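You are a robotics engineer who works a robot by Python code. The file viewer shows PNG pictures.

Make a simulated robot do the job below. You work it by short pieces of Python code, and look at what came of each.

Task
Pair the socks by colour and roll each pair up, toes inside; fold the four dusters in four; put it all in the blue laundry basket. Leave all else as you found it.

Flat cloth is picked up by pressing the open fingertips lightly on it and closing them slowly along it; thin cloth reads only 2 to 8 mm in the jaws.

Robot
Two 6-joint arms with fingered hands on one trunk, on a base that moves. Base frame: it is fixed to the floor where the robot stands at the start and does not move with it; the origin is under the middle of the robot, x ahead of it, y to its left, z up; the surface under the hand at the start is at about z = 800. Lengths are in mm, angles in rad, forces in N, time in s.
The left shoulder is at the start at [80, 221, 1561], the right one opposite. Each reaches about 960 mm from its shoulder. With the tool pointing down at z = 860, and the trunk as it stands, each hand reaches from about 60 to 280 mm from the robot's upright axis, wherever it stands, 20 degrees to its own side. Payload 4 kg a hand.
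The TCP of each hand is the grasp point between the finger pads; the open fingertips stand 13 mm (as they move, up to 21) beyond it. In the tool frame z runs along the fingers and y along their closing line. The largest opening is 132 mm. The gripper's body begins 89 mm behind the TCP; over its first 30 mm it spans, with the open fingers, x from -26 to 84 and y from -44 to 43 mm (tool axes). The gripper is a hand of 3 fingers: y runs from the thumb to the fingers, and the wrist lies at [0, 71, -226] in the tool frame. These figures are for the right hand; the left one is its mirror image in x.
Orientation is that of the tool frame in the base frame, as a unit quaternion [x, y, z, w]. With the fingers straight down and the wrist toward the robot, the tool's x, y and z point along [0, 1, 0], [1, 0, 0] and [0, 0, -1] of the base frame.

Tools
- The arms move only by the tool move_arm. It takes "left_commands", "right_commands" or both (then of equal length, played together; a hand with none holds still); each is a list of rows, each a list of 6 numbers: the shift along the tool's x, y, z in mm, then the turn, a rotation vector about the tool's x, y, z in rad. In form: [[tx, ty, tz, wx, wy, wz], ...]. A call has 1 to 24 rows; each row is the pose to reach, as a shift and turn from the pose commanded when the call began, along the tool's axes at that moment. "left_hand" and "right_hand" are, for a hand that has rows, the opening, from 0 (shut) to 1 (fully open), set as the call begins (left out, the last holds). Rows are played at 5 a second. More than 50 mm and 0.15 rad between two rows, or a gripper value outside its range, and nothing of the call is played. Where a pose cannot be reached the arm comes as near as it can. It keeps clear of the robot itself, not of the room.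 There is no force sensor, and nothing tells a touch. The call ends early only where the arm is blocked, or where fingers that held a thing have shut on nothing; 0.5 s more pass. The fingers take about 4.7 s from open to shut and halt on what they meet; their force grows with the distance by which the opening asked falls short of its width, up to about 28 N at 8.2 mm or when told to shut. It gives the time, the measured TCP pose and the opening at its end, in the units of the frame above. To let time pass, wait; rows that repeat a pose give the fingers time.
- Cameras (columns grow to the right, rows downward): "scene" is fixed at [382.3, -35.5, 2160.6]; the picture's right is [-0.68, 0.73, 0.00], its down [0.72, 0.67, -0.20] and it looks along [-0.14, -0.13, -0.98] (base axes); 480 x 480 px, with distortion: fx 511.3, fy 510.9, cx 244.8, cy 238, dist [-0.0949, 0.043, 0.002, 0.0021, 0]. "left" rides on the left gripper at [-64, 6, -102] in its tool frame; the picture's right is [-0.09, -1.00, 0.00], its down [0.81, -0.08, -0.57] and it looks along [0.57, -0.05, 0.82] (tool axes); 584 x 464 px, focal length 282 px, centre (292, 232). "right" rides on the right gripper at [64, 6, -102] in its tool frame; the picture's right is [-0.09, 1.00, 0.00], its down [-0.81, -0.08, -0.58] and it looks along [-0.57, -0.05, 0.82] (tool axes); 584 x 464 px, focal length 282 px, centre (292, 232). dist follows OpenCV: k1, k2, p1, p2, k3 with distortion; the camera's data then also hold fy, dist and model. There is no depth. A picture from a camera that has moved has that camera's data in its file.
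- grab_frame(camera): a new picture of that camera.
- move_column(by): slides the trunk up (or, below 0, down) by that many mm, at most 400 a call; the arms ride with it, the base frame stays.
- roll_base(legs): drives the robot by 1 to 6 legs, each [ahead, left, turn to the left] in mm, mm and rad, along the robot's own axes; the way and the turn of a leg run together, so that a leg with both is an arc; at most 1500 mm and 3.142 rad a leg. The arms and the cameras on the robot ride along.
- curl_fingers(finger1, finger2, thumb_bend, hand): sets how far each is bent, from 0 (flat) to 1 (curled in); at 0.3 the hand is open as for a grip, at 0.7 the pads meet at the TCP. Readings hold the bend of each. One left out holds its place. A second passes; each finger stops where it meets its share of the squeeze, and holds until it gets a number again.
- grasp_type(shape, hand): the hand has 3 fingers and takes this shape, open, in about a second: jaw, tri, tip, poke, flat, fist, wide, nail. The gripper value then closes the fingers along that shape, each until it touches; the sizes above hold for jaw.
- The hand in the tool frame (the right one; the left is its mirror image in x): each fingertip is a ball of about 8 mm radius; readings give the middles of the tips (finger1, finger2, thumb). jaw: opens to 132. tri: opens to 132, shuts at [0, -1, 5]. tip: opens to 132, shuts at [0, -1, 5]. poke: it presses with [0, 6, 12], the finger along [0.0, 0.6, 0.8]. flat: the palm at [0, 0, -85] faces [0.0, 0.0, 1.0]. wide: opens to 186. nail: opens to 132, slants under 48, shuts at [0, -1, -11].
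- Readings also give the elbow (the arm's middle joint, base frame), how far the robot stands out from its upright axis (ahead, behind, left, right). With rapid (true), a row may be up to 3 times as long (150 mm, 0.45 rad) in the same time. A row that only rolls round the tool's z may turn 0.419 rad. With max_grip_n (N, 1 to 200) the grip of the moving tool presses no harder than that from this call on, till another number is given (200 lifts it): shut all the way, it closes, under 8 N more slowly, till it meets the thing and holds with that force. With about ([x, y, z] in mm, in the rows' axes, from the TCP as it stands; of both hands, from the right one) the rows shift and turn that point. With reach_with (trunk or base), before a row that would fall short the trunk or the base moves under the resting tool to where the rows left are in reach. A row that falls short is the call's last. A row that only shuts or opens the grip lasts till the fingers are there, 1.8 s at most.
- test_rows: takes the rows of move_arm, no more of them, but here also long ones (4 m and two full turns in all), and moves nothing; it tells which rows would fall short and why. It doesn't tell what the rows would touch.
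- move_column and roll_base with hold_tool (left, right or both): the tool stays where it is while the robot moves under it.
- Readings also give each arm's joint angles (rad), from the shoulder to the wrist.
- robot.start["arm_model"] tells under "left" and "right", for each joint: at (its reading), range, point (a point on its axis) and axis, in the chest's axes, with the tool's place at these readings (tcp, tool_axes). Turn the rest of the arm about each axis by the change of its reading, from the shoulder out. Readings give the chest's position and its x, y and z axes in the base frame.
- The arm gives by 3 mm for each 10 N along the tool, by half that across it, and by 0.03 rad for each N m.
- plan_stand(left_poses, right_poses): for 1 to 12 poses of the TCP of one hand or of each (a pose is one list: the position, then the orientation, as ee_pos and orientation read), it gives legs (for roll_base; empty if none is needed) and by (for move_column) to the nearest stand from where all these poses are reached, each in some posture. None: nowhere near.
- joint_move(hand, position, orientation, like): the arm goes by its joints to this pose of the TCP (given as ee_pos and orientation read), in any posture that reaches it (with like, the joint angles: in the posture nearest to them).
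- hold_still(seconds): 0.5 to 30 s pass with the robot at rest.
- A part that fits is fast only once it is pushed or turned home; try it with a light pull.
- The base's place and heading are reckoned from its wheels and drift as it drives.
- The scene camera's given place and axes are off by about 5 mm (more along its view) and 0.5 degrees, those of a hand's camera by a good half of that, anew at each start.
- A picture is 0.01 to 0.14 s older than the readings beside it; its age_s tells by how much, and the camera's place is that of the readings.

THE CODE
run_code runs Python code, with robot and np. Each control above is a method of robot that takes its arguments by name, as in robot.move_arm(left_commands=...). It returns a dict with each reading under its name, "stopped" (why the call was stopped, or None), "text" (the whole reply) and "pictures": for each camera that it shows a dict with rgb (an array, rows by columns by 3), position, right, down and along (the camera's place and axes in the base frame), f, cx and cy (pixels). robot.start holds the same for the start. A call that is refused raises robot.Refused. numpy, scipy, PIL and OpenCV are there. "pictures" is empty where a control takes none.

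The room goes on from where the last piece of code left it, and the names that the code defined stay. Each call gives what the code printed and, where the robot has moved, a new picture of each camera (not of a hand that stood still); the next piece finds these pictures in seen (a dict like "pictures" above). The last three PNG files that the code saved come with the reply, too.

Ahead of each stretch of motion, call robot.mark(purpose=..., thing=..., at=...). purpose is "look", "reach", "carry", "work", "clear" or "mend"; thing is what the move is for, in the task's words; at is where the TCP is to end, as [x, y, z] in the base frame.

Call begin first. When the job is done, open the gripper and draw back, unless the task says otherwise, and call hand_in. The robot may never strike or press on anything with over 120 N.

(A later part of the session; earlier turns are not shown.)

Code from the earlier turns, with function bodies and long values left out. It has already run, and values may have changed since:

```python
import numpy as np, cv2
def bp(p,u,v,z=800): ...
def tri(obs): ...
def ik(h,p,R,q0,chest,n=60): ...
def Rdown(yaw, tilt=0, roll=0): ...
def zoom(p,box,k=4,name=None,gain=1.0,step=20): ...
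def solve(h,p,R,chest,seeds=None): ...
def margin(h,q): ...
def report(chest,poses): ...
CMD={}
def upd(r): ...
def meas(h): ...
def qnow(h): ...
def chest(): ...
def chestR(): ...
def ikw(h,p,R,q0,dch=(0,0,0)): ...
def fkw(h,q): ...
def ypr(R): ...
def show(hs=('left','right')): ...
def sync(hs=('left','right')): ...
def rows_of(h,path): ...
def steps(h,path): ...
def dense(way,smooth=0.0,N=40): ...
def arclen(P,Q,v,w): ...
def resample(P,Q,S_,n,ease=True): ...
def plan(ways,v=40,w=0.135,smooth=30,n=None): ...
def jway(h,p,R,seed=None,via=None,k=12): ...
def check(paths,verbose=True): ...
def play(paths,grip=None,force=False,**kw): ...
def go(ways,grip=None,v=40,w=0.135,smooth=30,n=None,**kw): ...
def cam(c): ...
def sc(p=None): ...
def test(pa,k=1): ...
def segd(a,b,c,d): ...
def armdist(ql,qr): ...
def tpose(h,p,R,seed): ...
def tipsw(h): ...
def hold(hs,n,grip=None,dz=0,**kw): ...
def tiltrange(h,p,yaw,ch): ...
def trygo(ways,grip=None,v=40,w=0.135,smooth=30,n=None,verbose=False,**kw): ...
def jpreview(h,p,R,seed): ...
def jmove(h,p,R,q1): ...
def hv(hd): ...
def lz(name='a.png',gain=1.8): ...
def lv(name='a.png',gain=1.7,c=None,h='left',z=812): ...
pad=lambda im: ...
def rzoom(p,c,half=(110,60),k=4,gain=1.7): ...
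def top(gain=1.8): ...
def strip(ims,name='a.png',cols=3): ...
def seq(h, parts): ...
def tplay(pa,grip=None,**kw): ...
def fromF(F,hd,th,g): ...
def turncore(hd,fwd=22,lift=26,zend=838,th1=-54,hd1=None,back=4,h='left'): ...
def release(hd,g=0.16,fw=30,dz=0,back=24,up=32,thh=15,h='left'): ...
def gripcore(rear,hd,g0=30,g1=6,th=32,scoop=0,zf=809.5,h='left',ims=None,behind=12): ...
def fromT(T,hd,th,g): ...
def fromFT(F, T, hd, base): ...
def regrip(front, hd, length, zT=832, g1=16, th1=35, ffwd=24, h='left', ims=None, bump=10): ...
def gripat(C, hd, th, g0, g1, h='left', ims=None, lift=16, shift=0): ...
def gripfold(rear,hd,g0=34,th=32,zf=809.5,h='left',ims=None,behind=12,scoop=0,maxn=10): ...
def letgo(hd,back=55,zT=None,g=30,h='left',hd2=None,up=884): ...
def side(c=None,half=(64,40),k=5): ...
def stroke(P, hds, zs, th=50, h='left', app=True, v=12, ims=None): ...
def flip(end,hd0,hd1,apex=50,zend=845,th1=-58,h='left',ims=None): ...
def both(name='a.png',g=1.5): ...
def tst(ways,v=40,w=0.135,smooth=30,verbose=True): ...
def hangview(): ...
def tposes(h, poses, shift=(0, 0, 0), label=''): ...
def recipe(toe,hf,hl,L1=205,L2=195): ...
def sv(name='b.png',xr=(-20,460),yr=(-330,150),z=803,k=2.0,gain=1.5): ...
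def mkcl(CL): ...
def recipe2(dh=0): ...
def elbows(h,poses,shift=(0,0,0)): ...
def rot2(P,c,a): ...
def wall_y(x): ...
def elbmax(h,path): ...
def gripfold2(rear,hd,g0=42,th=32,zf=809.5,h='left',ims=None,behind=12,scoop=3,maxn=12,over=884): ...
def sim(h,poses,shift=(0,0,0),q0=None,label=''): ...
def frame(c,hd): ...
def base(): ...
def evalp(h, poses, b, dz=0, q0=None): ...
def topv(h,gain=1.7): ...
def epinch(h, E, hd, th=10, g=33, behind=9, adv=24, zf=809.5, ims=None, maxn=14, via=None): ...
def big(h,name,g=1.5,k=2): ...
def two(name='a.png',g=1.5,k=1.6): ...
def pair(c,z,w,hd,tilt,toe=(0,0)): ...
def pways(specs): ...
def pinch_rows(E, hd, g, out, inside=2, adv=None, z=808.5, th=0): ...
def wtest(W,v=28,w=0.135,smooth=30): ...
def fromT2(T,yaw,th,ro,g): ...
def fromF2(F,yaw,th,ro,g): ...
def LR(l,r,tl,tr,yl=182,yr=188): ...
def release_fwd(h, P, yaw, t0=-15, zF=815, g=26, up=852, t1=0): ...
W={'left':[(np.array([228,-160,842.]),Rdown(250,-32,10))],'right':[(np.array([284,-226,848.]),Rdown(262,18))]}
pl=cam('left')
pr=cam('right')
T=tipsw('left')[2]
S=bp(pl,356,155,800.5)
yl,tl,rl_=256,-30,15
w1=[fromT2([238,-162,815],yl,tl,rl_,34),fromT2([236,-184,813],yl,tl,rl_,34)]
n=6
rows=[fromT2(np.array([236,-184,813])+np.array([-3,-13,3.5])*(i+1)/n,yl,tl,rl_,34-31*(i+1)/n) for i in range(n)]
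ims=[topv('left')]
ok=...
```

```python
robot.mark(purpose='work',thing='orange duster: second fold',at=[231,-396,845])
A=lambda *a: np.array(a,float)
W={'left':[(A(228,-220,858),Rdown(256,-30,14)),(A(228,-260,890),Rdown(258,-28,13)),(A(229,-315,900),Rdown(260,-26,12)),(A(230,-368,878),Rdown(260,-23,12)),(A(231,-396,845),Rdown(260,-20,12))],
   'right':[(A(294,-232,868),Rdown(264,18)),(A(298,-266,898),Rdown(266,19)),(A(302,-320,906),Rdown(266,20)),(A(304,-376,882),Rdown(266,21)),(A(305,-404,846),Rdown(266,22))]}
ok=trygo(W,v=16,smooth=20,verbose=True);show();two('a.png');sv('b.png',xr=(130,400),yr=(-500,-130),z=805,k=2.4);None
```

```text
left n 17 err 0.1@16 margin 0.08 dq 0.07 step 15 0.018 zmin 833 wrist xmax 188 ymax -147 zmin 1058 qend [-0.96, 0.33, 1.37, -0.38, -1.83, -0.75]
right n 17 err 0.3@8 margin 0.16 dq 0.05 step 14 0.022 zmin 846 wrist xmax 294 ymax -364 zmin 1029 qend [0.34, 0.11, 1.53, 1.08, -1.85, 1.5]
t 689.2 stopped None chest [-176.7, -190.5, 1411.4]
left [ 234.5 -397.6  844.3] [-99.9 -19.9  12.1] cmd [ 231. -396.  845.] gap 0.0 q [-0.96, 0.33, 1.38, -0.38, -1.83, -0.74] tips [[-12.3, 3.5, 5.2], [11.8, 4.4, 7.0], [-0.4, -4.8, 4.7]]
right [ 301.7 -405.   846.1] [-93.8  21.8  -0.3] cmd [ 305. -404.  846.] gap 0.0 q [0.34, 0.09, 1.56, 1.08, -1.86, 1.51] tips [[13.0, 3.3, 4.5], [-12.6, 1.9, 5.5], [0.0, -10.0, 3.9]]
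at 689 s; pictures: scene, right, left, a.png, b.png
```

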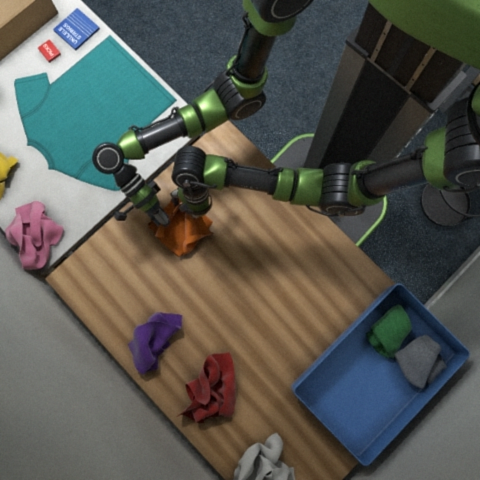

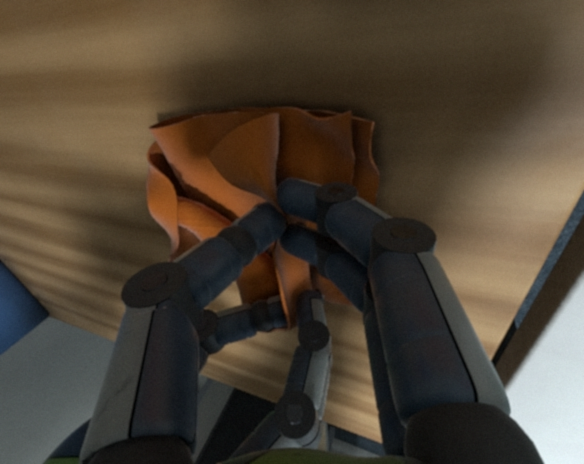

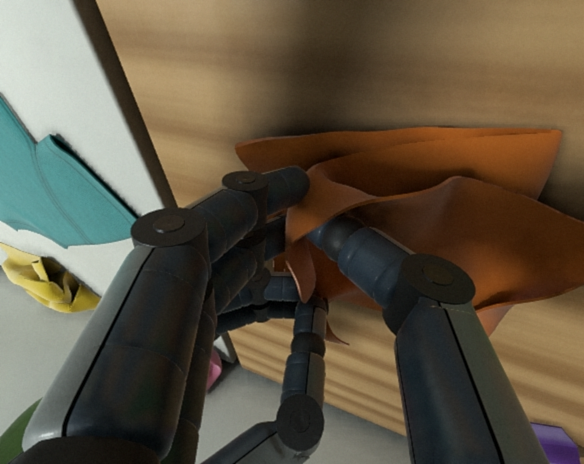

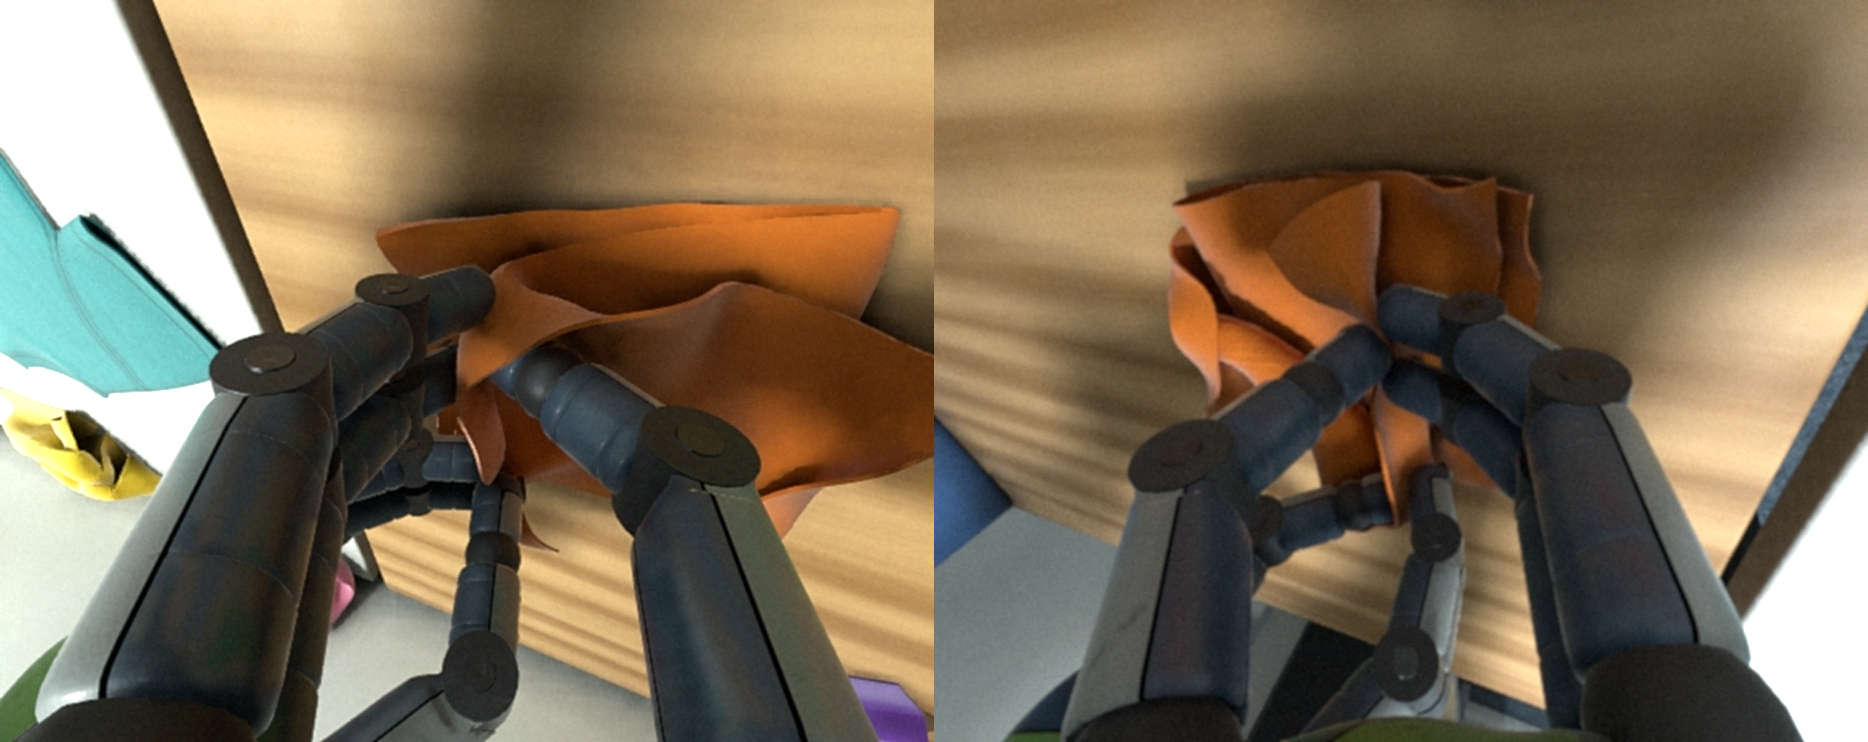

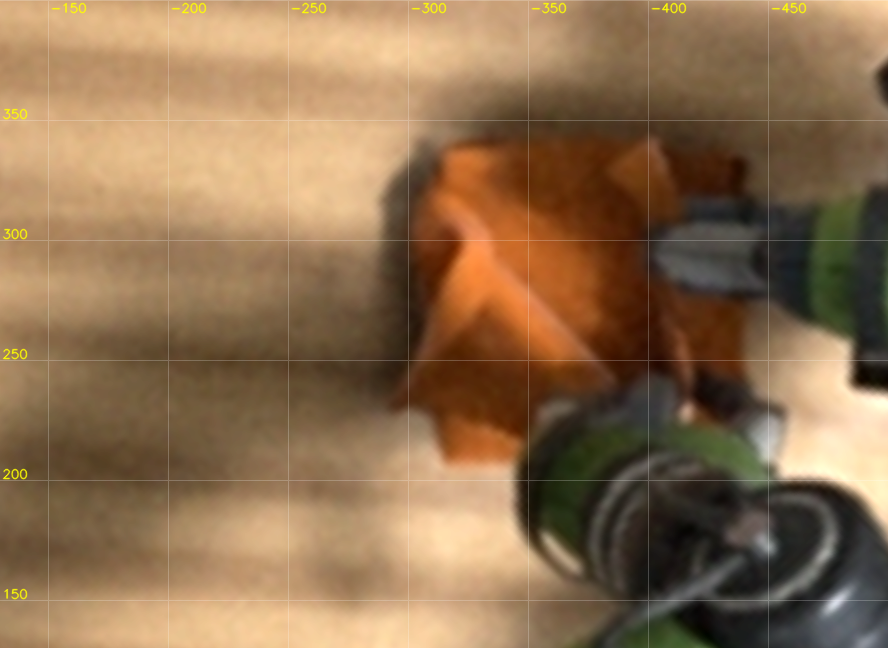

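```python
pl=cam('left');pr=cam('right')
print('B',np.round(bp(pr,374,121,804)),'C',np.round(bp(pr,351,111,815)),'R',np.round(bp(pl,236,146,806)),'M',np.round(bp(pl,561,130,808)),'F',np.round(bp(pr,150,127,810)))
print('D',tri([(pr,278,113),(pl,349,344)]))
```

```text
B [ 329. -434.  804.] C [ 336. -427.  815.] R [ 225. -445.  806.] M [ 203. -310.  808.] F [ 335. -305.  810.]
D (array([ 343.20701127, -382.0238921 ,  830.3777979 ]), [array([-41.2,  -2.6]), array([-19.1, -18.3])])
at 689 s; pictures: none, as the robot has not moved
```

```python
def rel_thumb(T0,yaw,t0,t1,ro0,ro1,zT,sw,Dv=None):
    Y=hv(yaw) if Dv is None else Dv
    return [fromT2(np.r_[(np.array(T0)+Y*d)[:2],zT+dz],yaw,t0+(t1-t0)*k,ro0+(ro1-ro0)*k,gg) for d,dz,gg,k in sw]
SW=[(0,1,3,0.1),(1,0,9,0.3),(5,0,14,0.6),(12,0,20,0.85),(21,0,24,1),(30,2,24,1),(37,8,24,1),(41,22,24,1)]
Dv=A(0,-1,0)
TL=A(234,-402,821.5);TR=A(299,-406,821.5)
rl=rel_thumb(TL,260,-18,-18,12,10,820,SW,Dv);rr=rel_thumb(TR,266,14,2,0,-2,820,SW,Dv)
robot.mark(purpose='work',thing='orange duster: second fold',at=[233,-411,828])
ok=trygo({'left':[fromT2(TL,260,-18,12,0)],'right':[fromT2(TR,266,14,0,0)]},v=8,w=0.1)
two('a.png')
if ok:
    robot.mark(purpose='clear',thing='orange duster',at=[230,-460,850])
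    ok=tplay({'left':rl,'right':rr},{'left':25/132,'right':25/132})
show();two('b.png');sv('c.png',xr=(130,400),yr=(-520,-220),z=810,k=2.8);None
```

```text
NOT PLAYED: ['left hand would fall short: row 4, 5, 6, 7, 8 (row 4: the arm would meet the other arm; short by 9.0 mm and 0.0 rad; no clear posture reaches the last pose from here; it does with the base -71.0 mm ahead and -71.0 to the left; it does with the tool turned by [', 'right hand would fall short: row 8 (row 8: the arm would meet the other arm; short by 12.0 mm and 0.0 rad; another posture of the arm reaches the last pose; with reach_with the robot looks for a place from which the rows are in reach)']
t 690.8 stopped None chest [-176.7, -190.6, 1411.4]
left [ 233.9 -411.1  827.2] [-100.   -17.9   12.1] cmd [ 231.9 -409.1  828. ] gap 0.0 q [-0.98, 0.38, 1.25, -0.4, -1.79, -0.71] tips [[-12.3, 3.5, 5.2], [11.8, 4.4, 7.0], [-0.4, -4.8, 4.7]]
right [ 297.  -417.4  823.5] [-94.2  14.1  -0.2] cmd [ 298.3 -415.7  823.2] gap 0.0 q [0.32, 0.07, 1.57, 0.94, -1.82, 1.48] tips [[13.0, 3.3, 4.5], [-12.6, 1.9, 5.5], [0.0, -10.0, 3.9]]
at 691 s; pictures: scene, right, left, a.png, b.png, c.png
```

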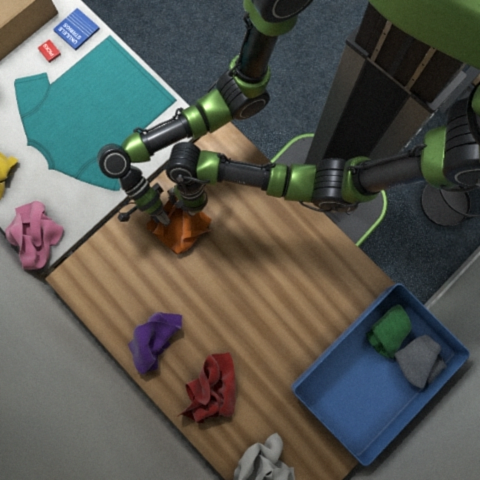

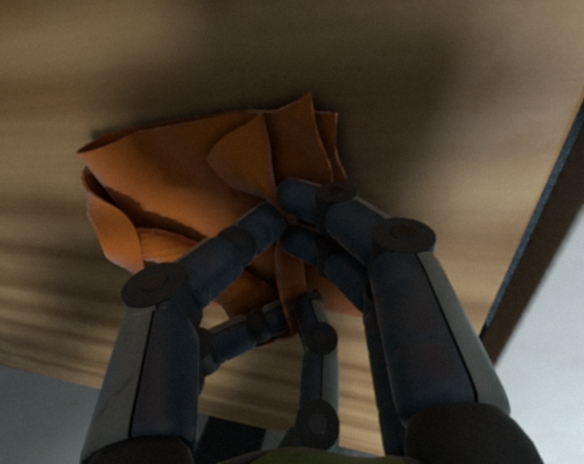

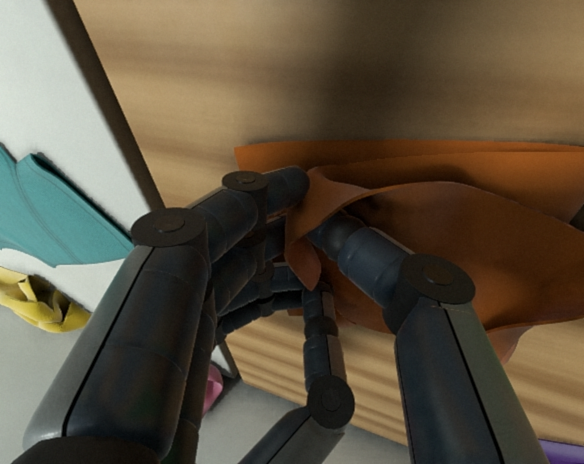

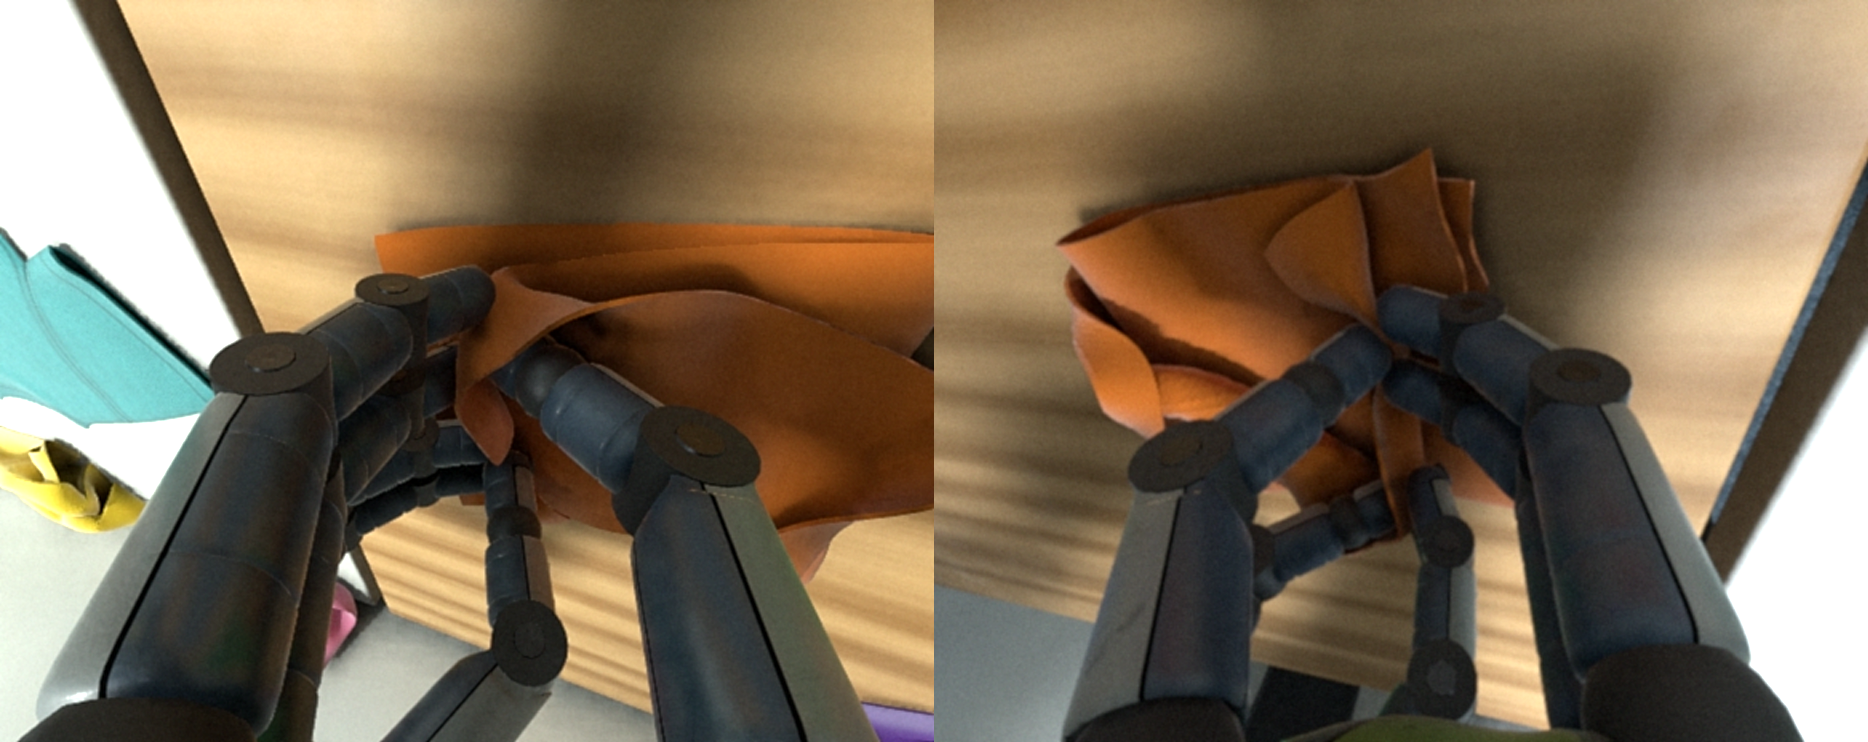

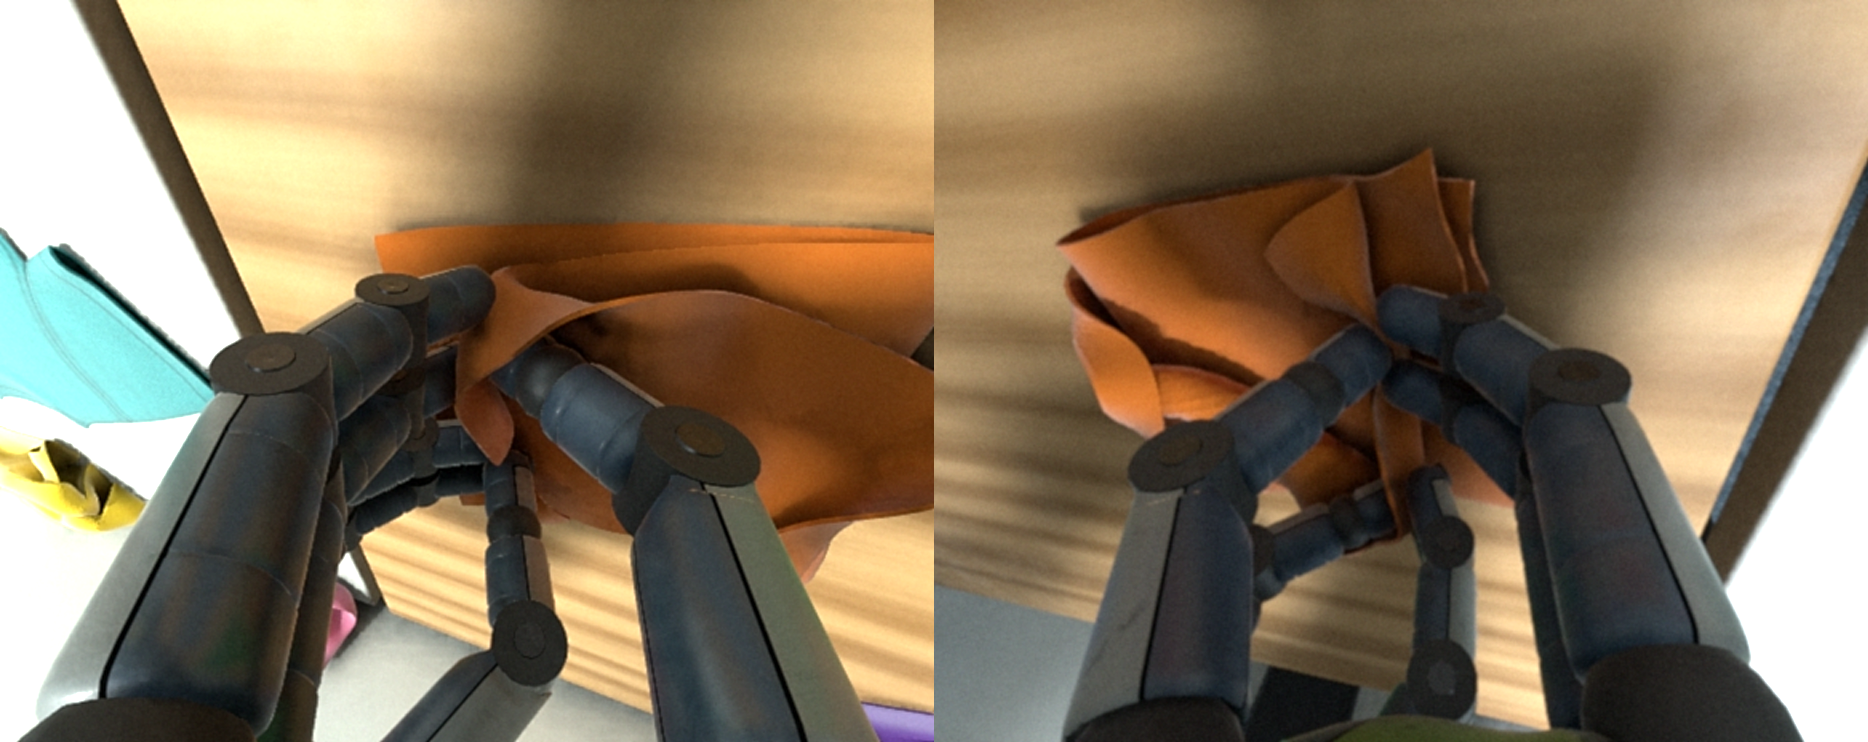

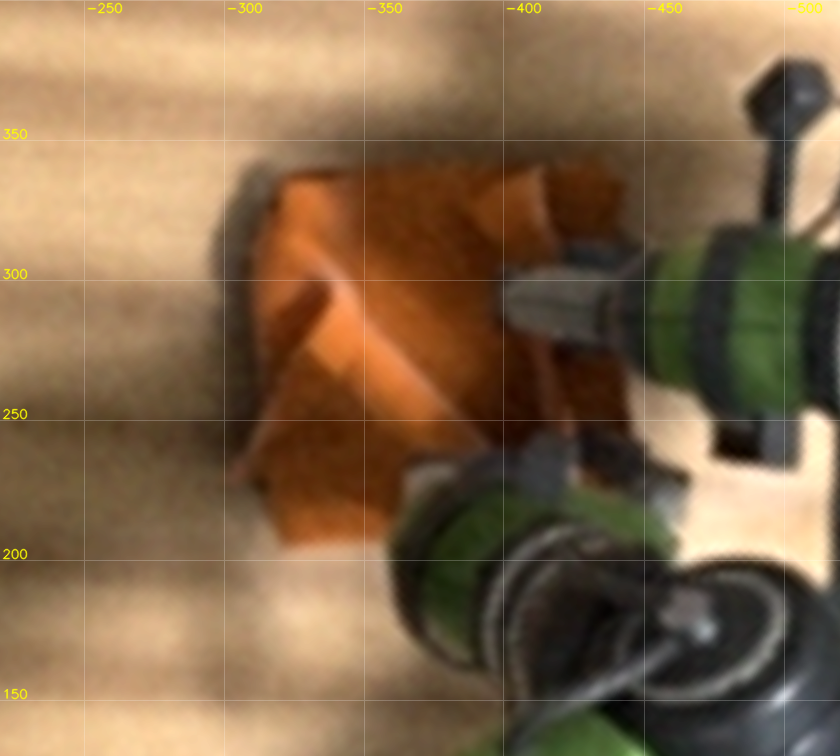

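```python
TL=A(234,-402,820);TR=A(299,-407,822)
rl=rel_thumb(TL,258,-20,-26,12,14,819.5,SW,A(0,-1,0));rr=rel_thumb(TR,268,13,10,0,0,822.5,SW,A(0.3,-0.96,0))
ok=tplay({'left':rl,'right':rr},{'left':25/132,'right':25/132})
show();two('b.png');sv('c.png',xr=(130,400),yr=(-520,-220),z=810,k=2.8);None
```

```text
t 693.8 stopped None chest [-176.6, -190.9, 1411.4]
left [ 230.5 -461.1  853.8] [-101.9  -25.9   13.8] cmd [ 229.5 -459.6  854.2] gap 26.0 q [-1.01, 0.41, 1.27, -0.32, -1.73, -0.68] tips [[-12.1, 20.5, 4.5], [12.1, 21.5, 5.6], [0.8, -22.0, 4.2]]
right [ 310.3 -468.4  845.4] [-92.   10.2   0.1] cmd [ 310.6 -467.7  844.8] gap 26.2 q [0.38, 0.15, 1.56, 0.88, -1.93, 1.45] tips [[11.3, 19.5, 5.0], [-12.8, 21.3, 5.0], [0.0, -22.1, 4.4]]
at 694 s; pictures: scene, right, left, b.png, c.png
```

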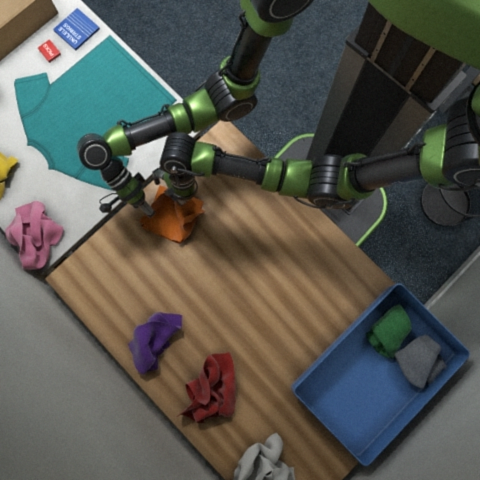

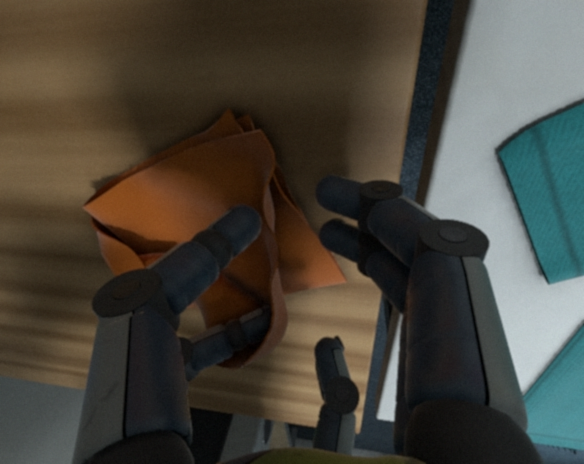

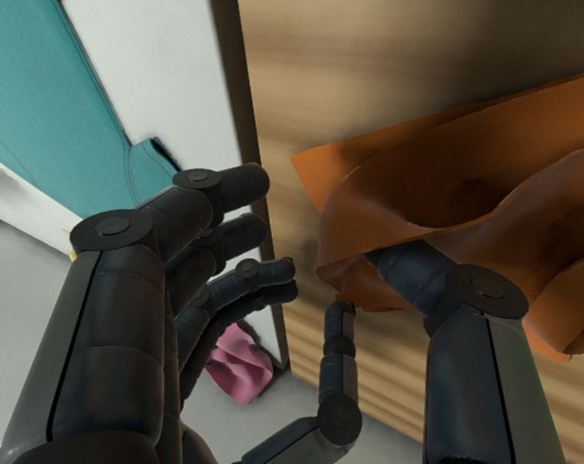

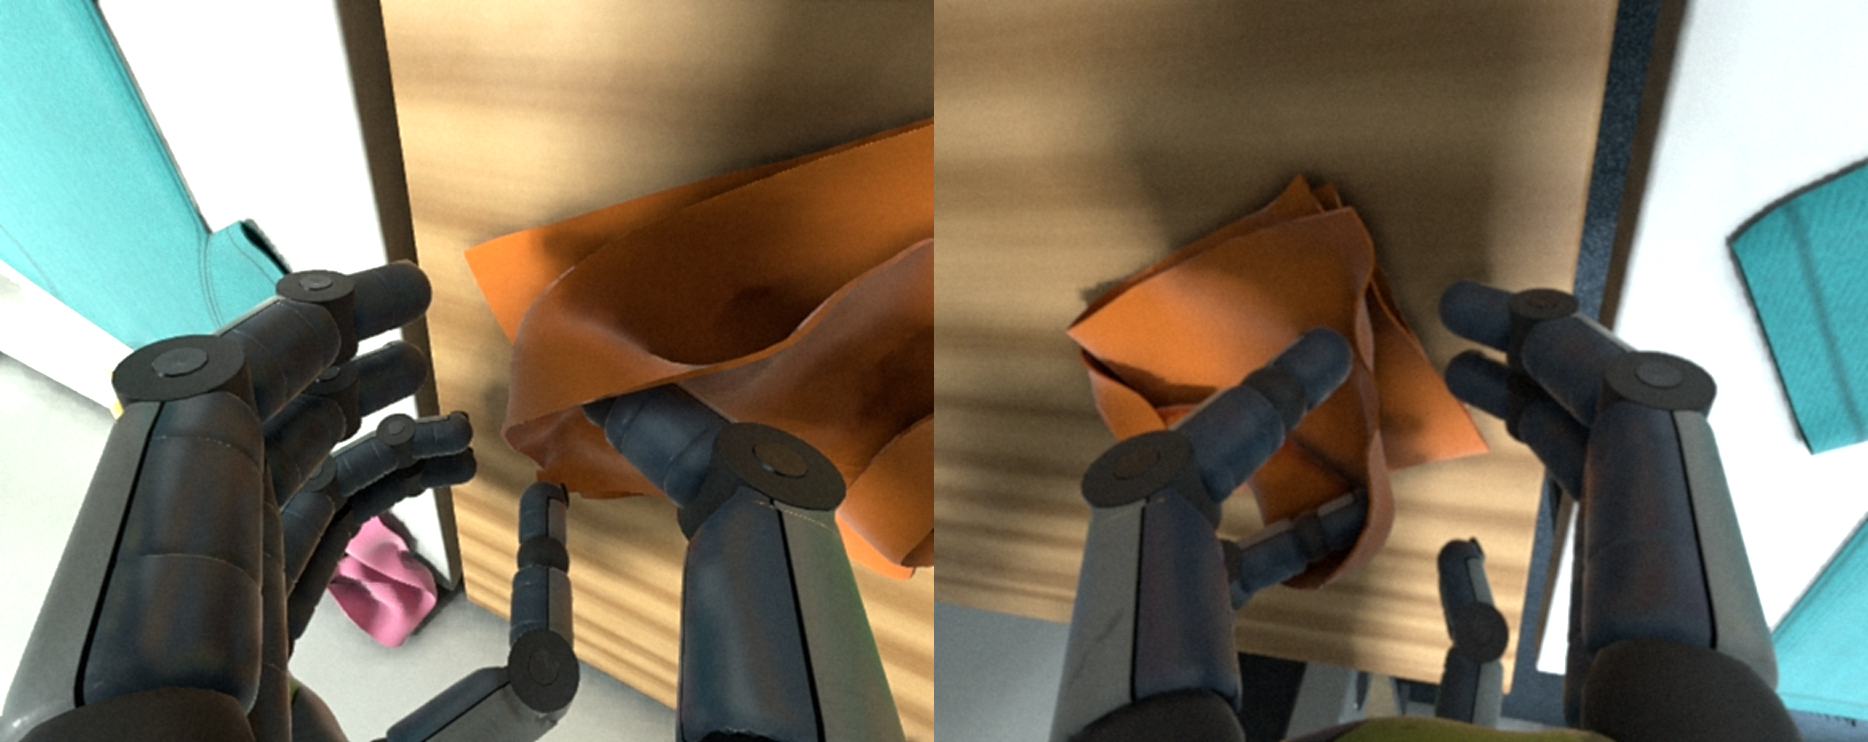

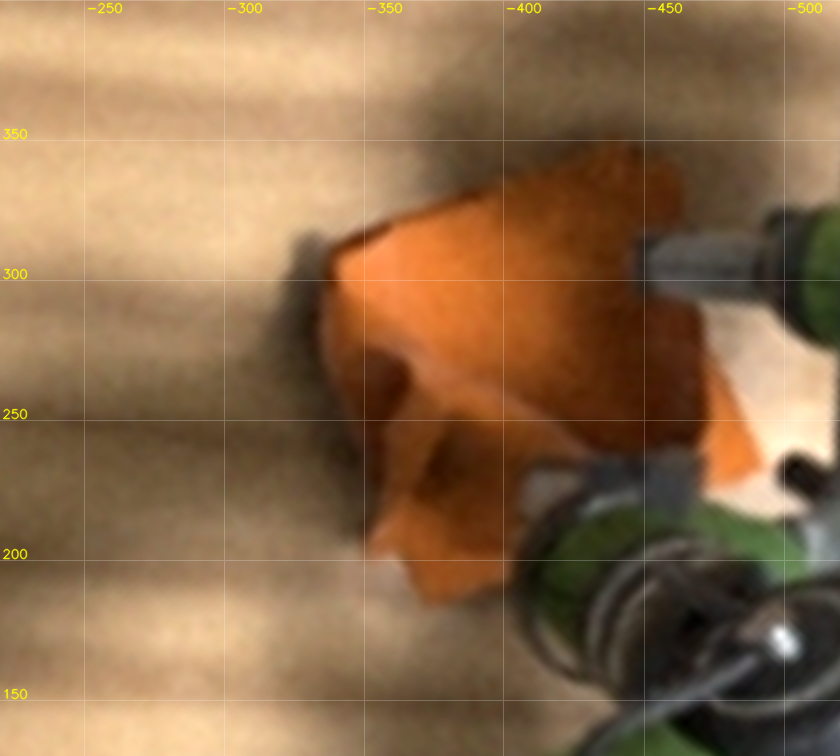

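```python
robot.mark(purpose='clear',thing='orange duster',at=[235,-330,900])
T0=tipsw('left')[2];print(T0)
rows=[fromT2(T0+A(dx,dy,dz),258,t,14,gg) for dx,dy,dz,t,gg in [(0,1,-7,-28,31),(0,4,-12,-31,37),(1,11,-12,-34,42),(2,21,-8,-36,45),(3,33,-1,-36,45),(4,46,9,-36,45),(5,60,22,-35,45)]]
pa=seq('left',[('rows',rows),('way',[(A(238,-330,905),Rdown(250,-26,10)),(A(250,-150,900),Rdown(235,-10,4))],dict(v=30,smooth=25))])
N=len(pa)
pr_=seq('right',[('rows',[CMD['right']]*5),('way',[(A(305,-468,878),Rdown(270,4,0)),(A(262,-420,885),Rdown(280,-10,0))],dict(n=N-5))])
ims=[]
ok=tplay({'left':pa[:7],'right':pr_[:7]},{'left':45/132})
two('a.png')
show();sv('c.png',xr=(130,400),yr=(-520,-220),z=810,k=2.8);None
```

```text
[ 235.98359198 -443.75743373  840.70627577]
t 695.9 stopped None chest [-176.5, -190.6, 1411.4]
left [ 236.  -408.1  883.6] [-101.9  -35.    13.8] cmd [ 235.1 -406.6  884. ] gap 45.2 q [-0.88, 0.24, 1.59, -0.2, -1.74, -0.78] tips [[-12.7, 30.3, 5.3], [11.8, 32.1, 4.9], [0.5, -31.8, 4.7]]
right [ 307.2 -468.5  862.1] [-91.    6.9   0.1] cmd [ 307.5 -467.7  862.1] gap 26.2 q [0.36, 0.14, 1.64, 0.84, -1.96, 1.48] tips [[11.3, 19.5, 5.0], [-12.8, 21.3, 5.0], [0.0, -22.1, 4.4]]
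at 696 s; pictures: scene, right, left, a.png, c.png
```

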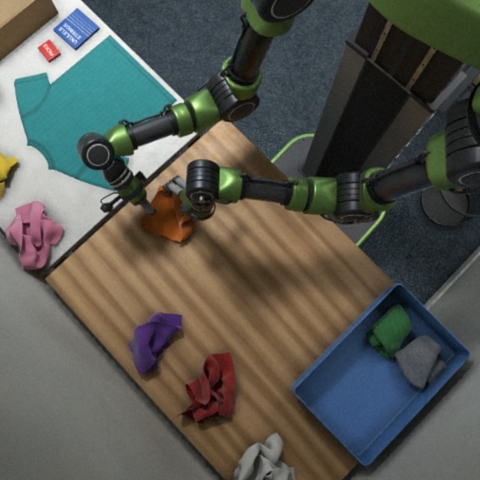

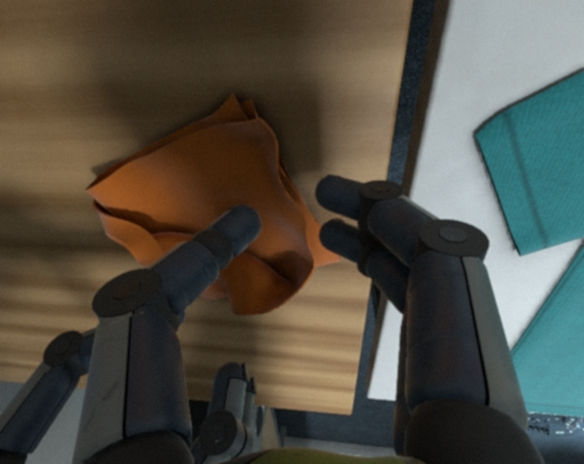

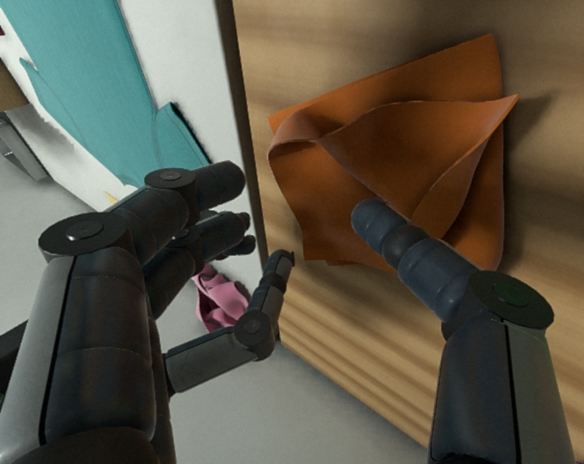

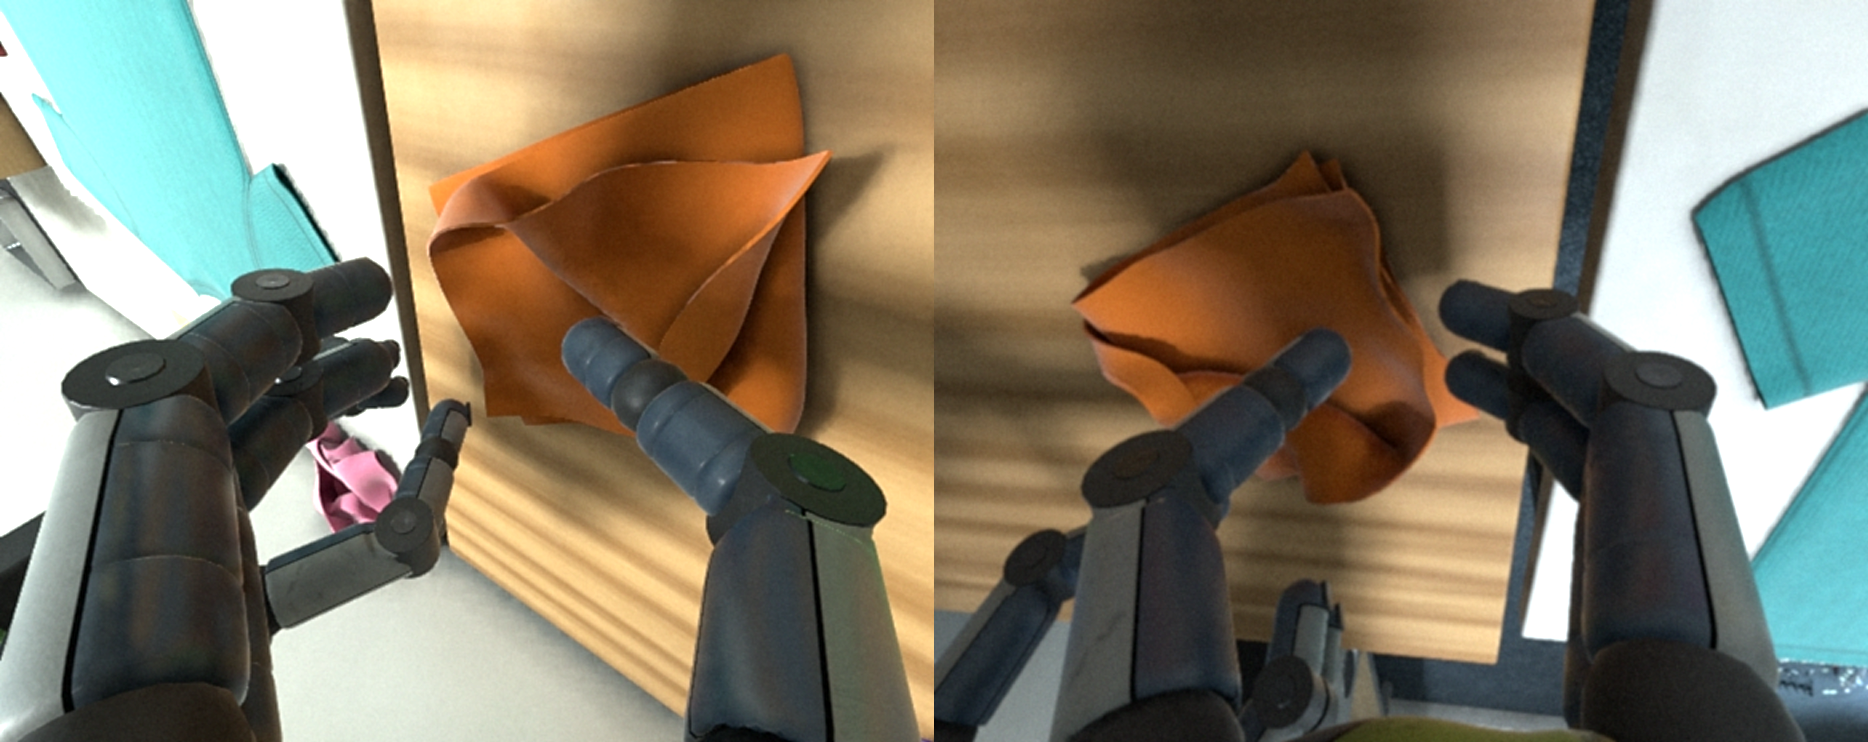

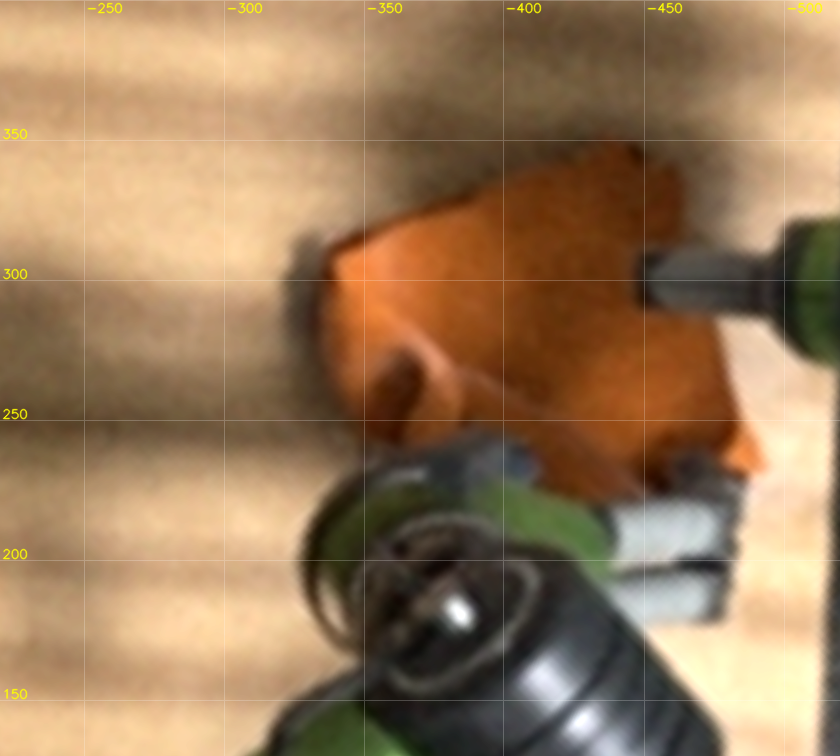

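```python
plA=cam('left')
robot.mark(purpose='reach',thing='orange duster, last corner',at=[222,-372,880])
W={'left':[(A(238,-330,905),Rdown(252,-30,12)),(A(235,-170,885),Rdown(250,-28,8))],
   'right':[(A(300,-462,880),Rdown(272,2,0)),(A(280,-440,888),Rdown(278,-4,0)),(A(224,-378,882),Rdown(292,-10,0))]}
ok=trygo(W,grip={'right':34/132,'left':40/132},v=24,smooth=25,verbose=True);show();two('a.png');sv('c.png',xr=(130,400),yr=(-520,-220),z=810,k=2.8);None
```

```text
left n 11 err 0.2@10 margin 0.15 dq 0.09 step 24 0.046 zmin 885 wrist xmax 220 ymax -119 zmin 1109 qend [-0.44, -0.05, 1.97, -0.23, -1.82, -1.47]
right n 11 err 20.7@7 margin 0.00 dq 0.07 step 13 0.068 zmin 869 wrist xmax 305 ymax -406 zmin 1088 qend [-0.02, -0.09, 2.01, 0.56, -2.01, 1.43]
NOT PLAYED: ['right hand would fall short: row 3, 4, 5, 6, 7, 8, 9, 10, 11 (row 3: joint 5 at its end (1 is at the shoulder); short by 7.0 mm and 0.035 rad; no clear posture reaches the last pose from here; it does with the base 100.0 mm ahead and 0.0 to the left; with reac']
t 695.9 stopped None chest [-176.5, -190.6, 1411.4]
left [ 236.  -408.1  883.6] [-101.9  -35.    13.8] cmd [ 235.1 -406.6  884. ] gap 45.2 q [-0.88, 0.24, 1.59, -0.2, -1.74, -0.78] tips [[-12.7, 30.3, 5.3], [11.8, 32.1, 4.9], [0.5, -31.8, 4.7]]
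right [ 307.2 -468.5  862.1] [-91.    6.9   0.1] cmd [ 307.5 -467.7  862.1] gap 26.2 q [0.36, 0.14, 1.64, 0.84, -1.96, 1.48] tips [[11.3, 19.5, 5.0], [-12.8, 21.3, 5.0], [0.0, -22.1, 4.4]]
at 696 s; pictures: scene, a.png, c.png
```

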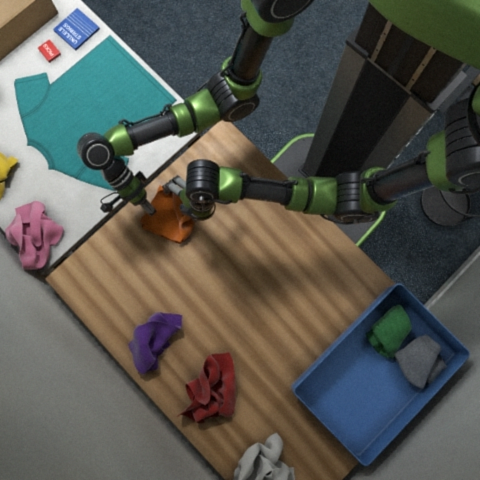

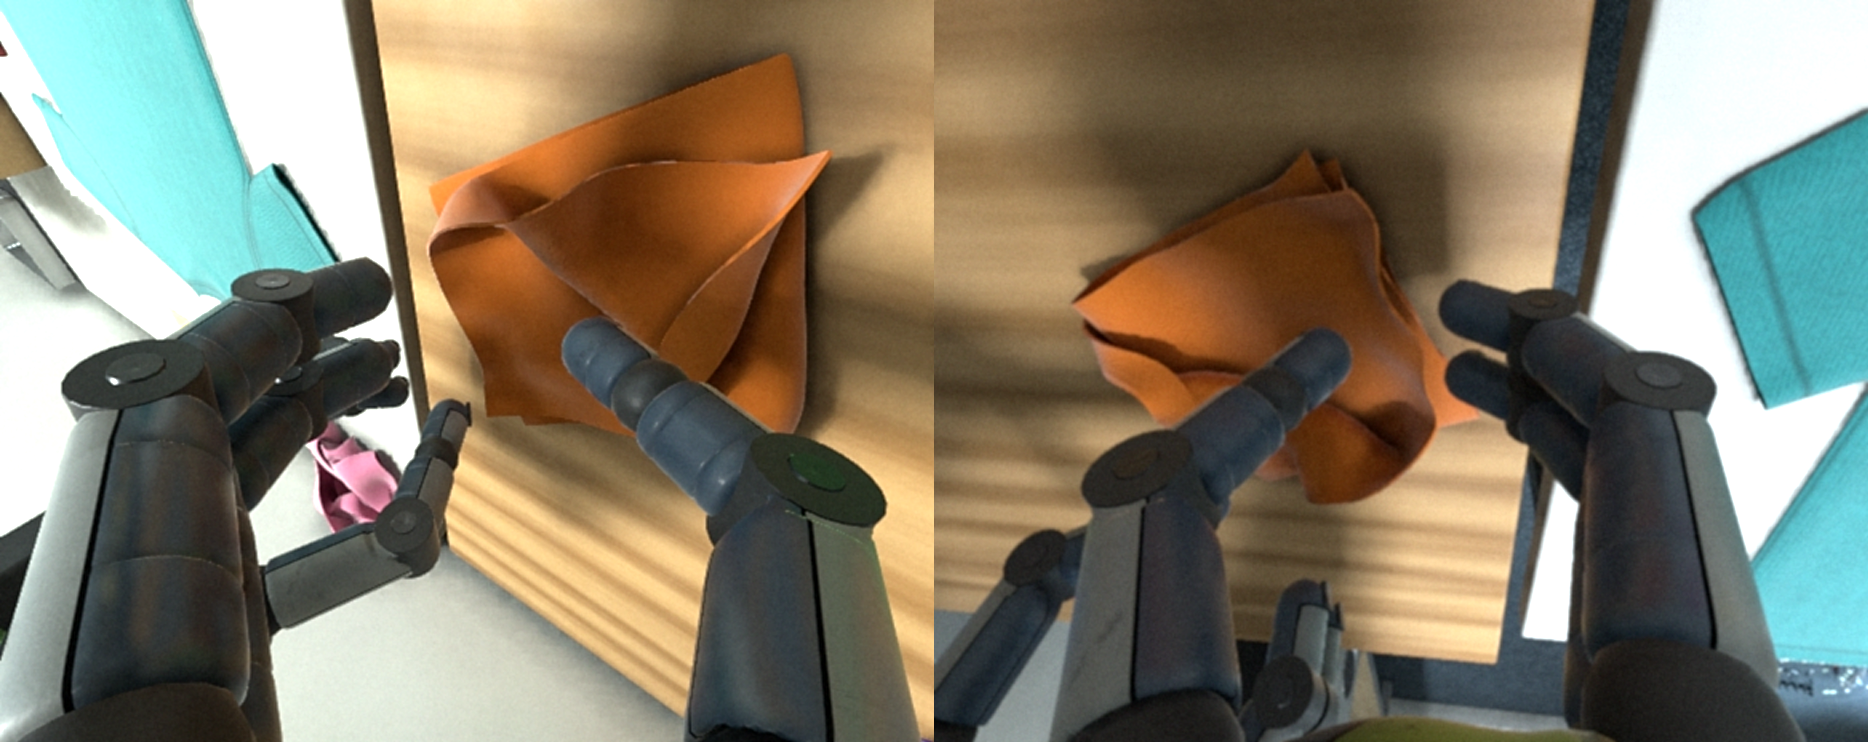

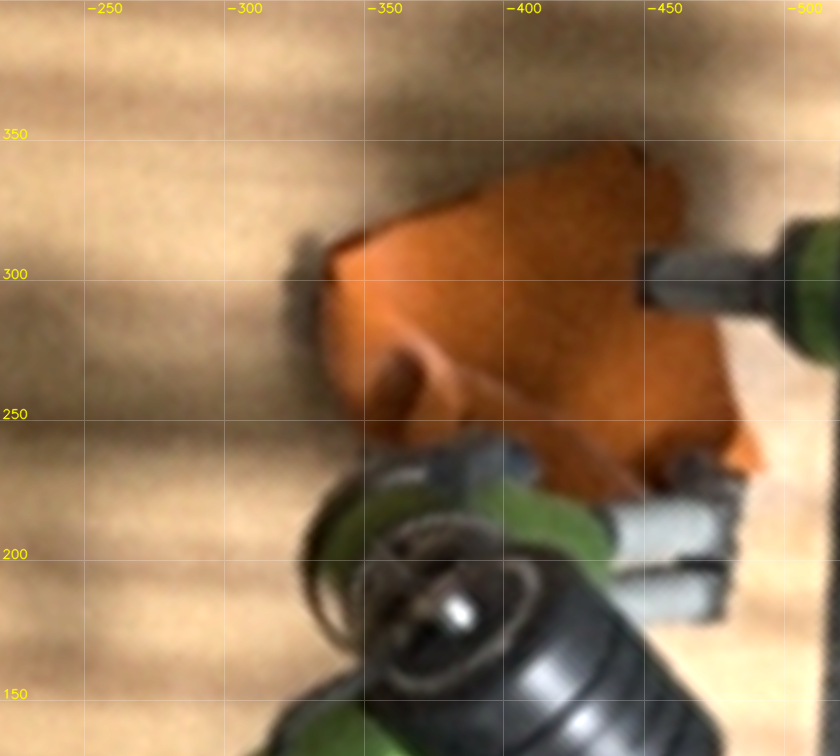

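```python
W={'left':[(A(238,-330,905),Rdown(252,-30,12)),(A(235,-170,885),Rdown(250,-28,8))],
   'right':[(A(302,-464,878),Rdown(271,2,3)),(A(280,-440,886),Rdown(277,-5,9)),(A(224,-378,882),Rdown(290,-14,12))]}
ok=trygo(W,grip={'right':34/132,'left':40/132},v=24,smooth=25,verbose=True);show();two('a.png');sv('c.png',xr=(130,400),yr=(-520,-220),z=810,k=2.8);None
```

```text
left n 11 err 0.2@10 margin 0.15 dq 0.09 step 24 0.046 zmin 885 wrist xmax 220 ymax -119 zmin 1109 qend [-0.44, -0.05, 1.97, -0.23, -1.82, -1.47]
right n 11 err 0.3@0 margin 0.04 dq 0.09 step 14 0.076 zmin 869 wrist xmax 299 ymax -408 zmin 1088 qend [-0.01, -0.23, 2.13, 0.51, -1.86, 1.29]
t 698.7 stopped None chest [-177.3, -189.4, 1411.4]
left [ 235.3 -170.8  885.1] [-110.   -27.8    8. ] cmd [ 235. -170.  885.] gap 40.5 q [-0.44, -0.06, 1.98, -0.24, -1.82, -1.46] tips [[-12.0, 27.9, 4.6], [12.2, 27.7, 5.3], [0.3, -29.1, 3.5]]
right [ 223.5 -378.2  882.2] [-70.2 -13.8  12.1] cmd [ 224. -378.  882.] gap 34.2 q [-0.01, -0.24, 2.14, 0.52, -1.86, 1.29] tips [[11.4, 24.9, 5.0], [-11.3, 24.9, 4.5], [0.3, -25.5, 3.5]]
at 699 s; pictures: scene, right, left, a.png, c.png
```

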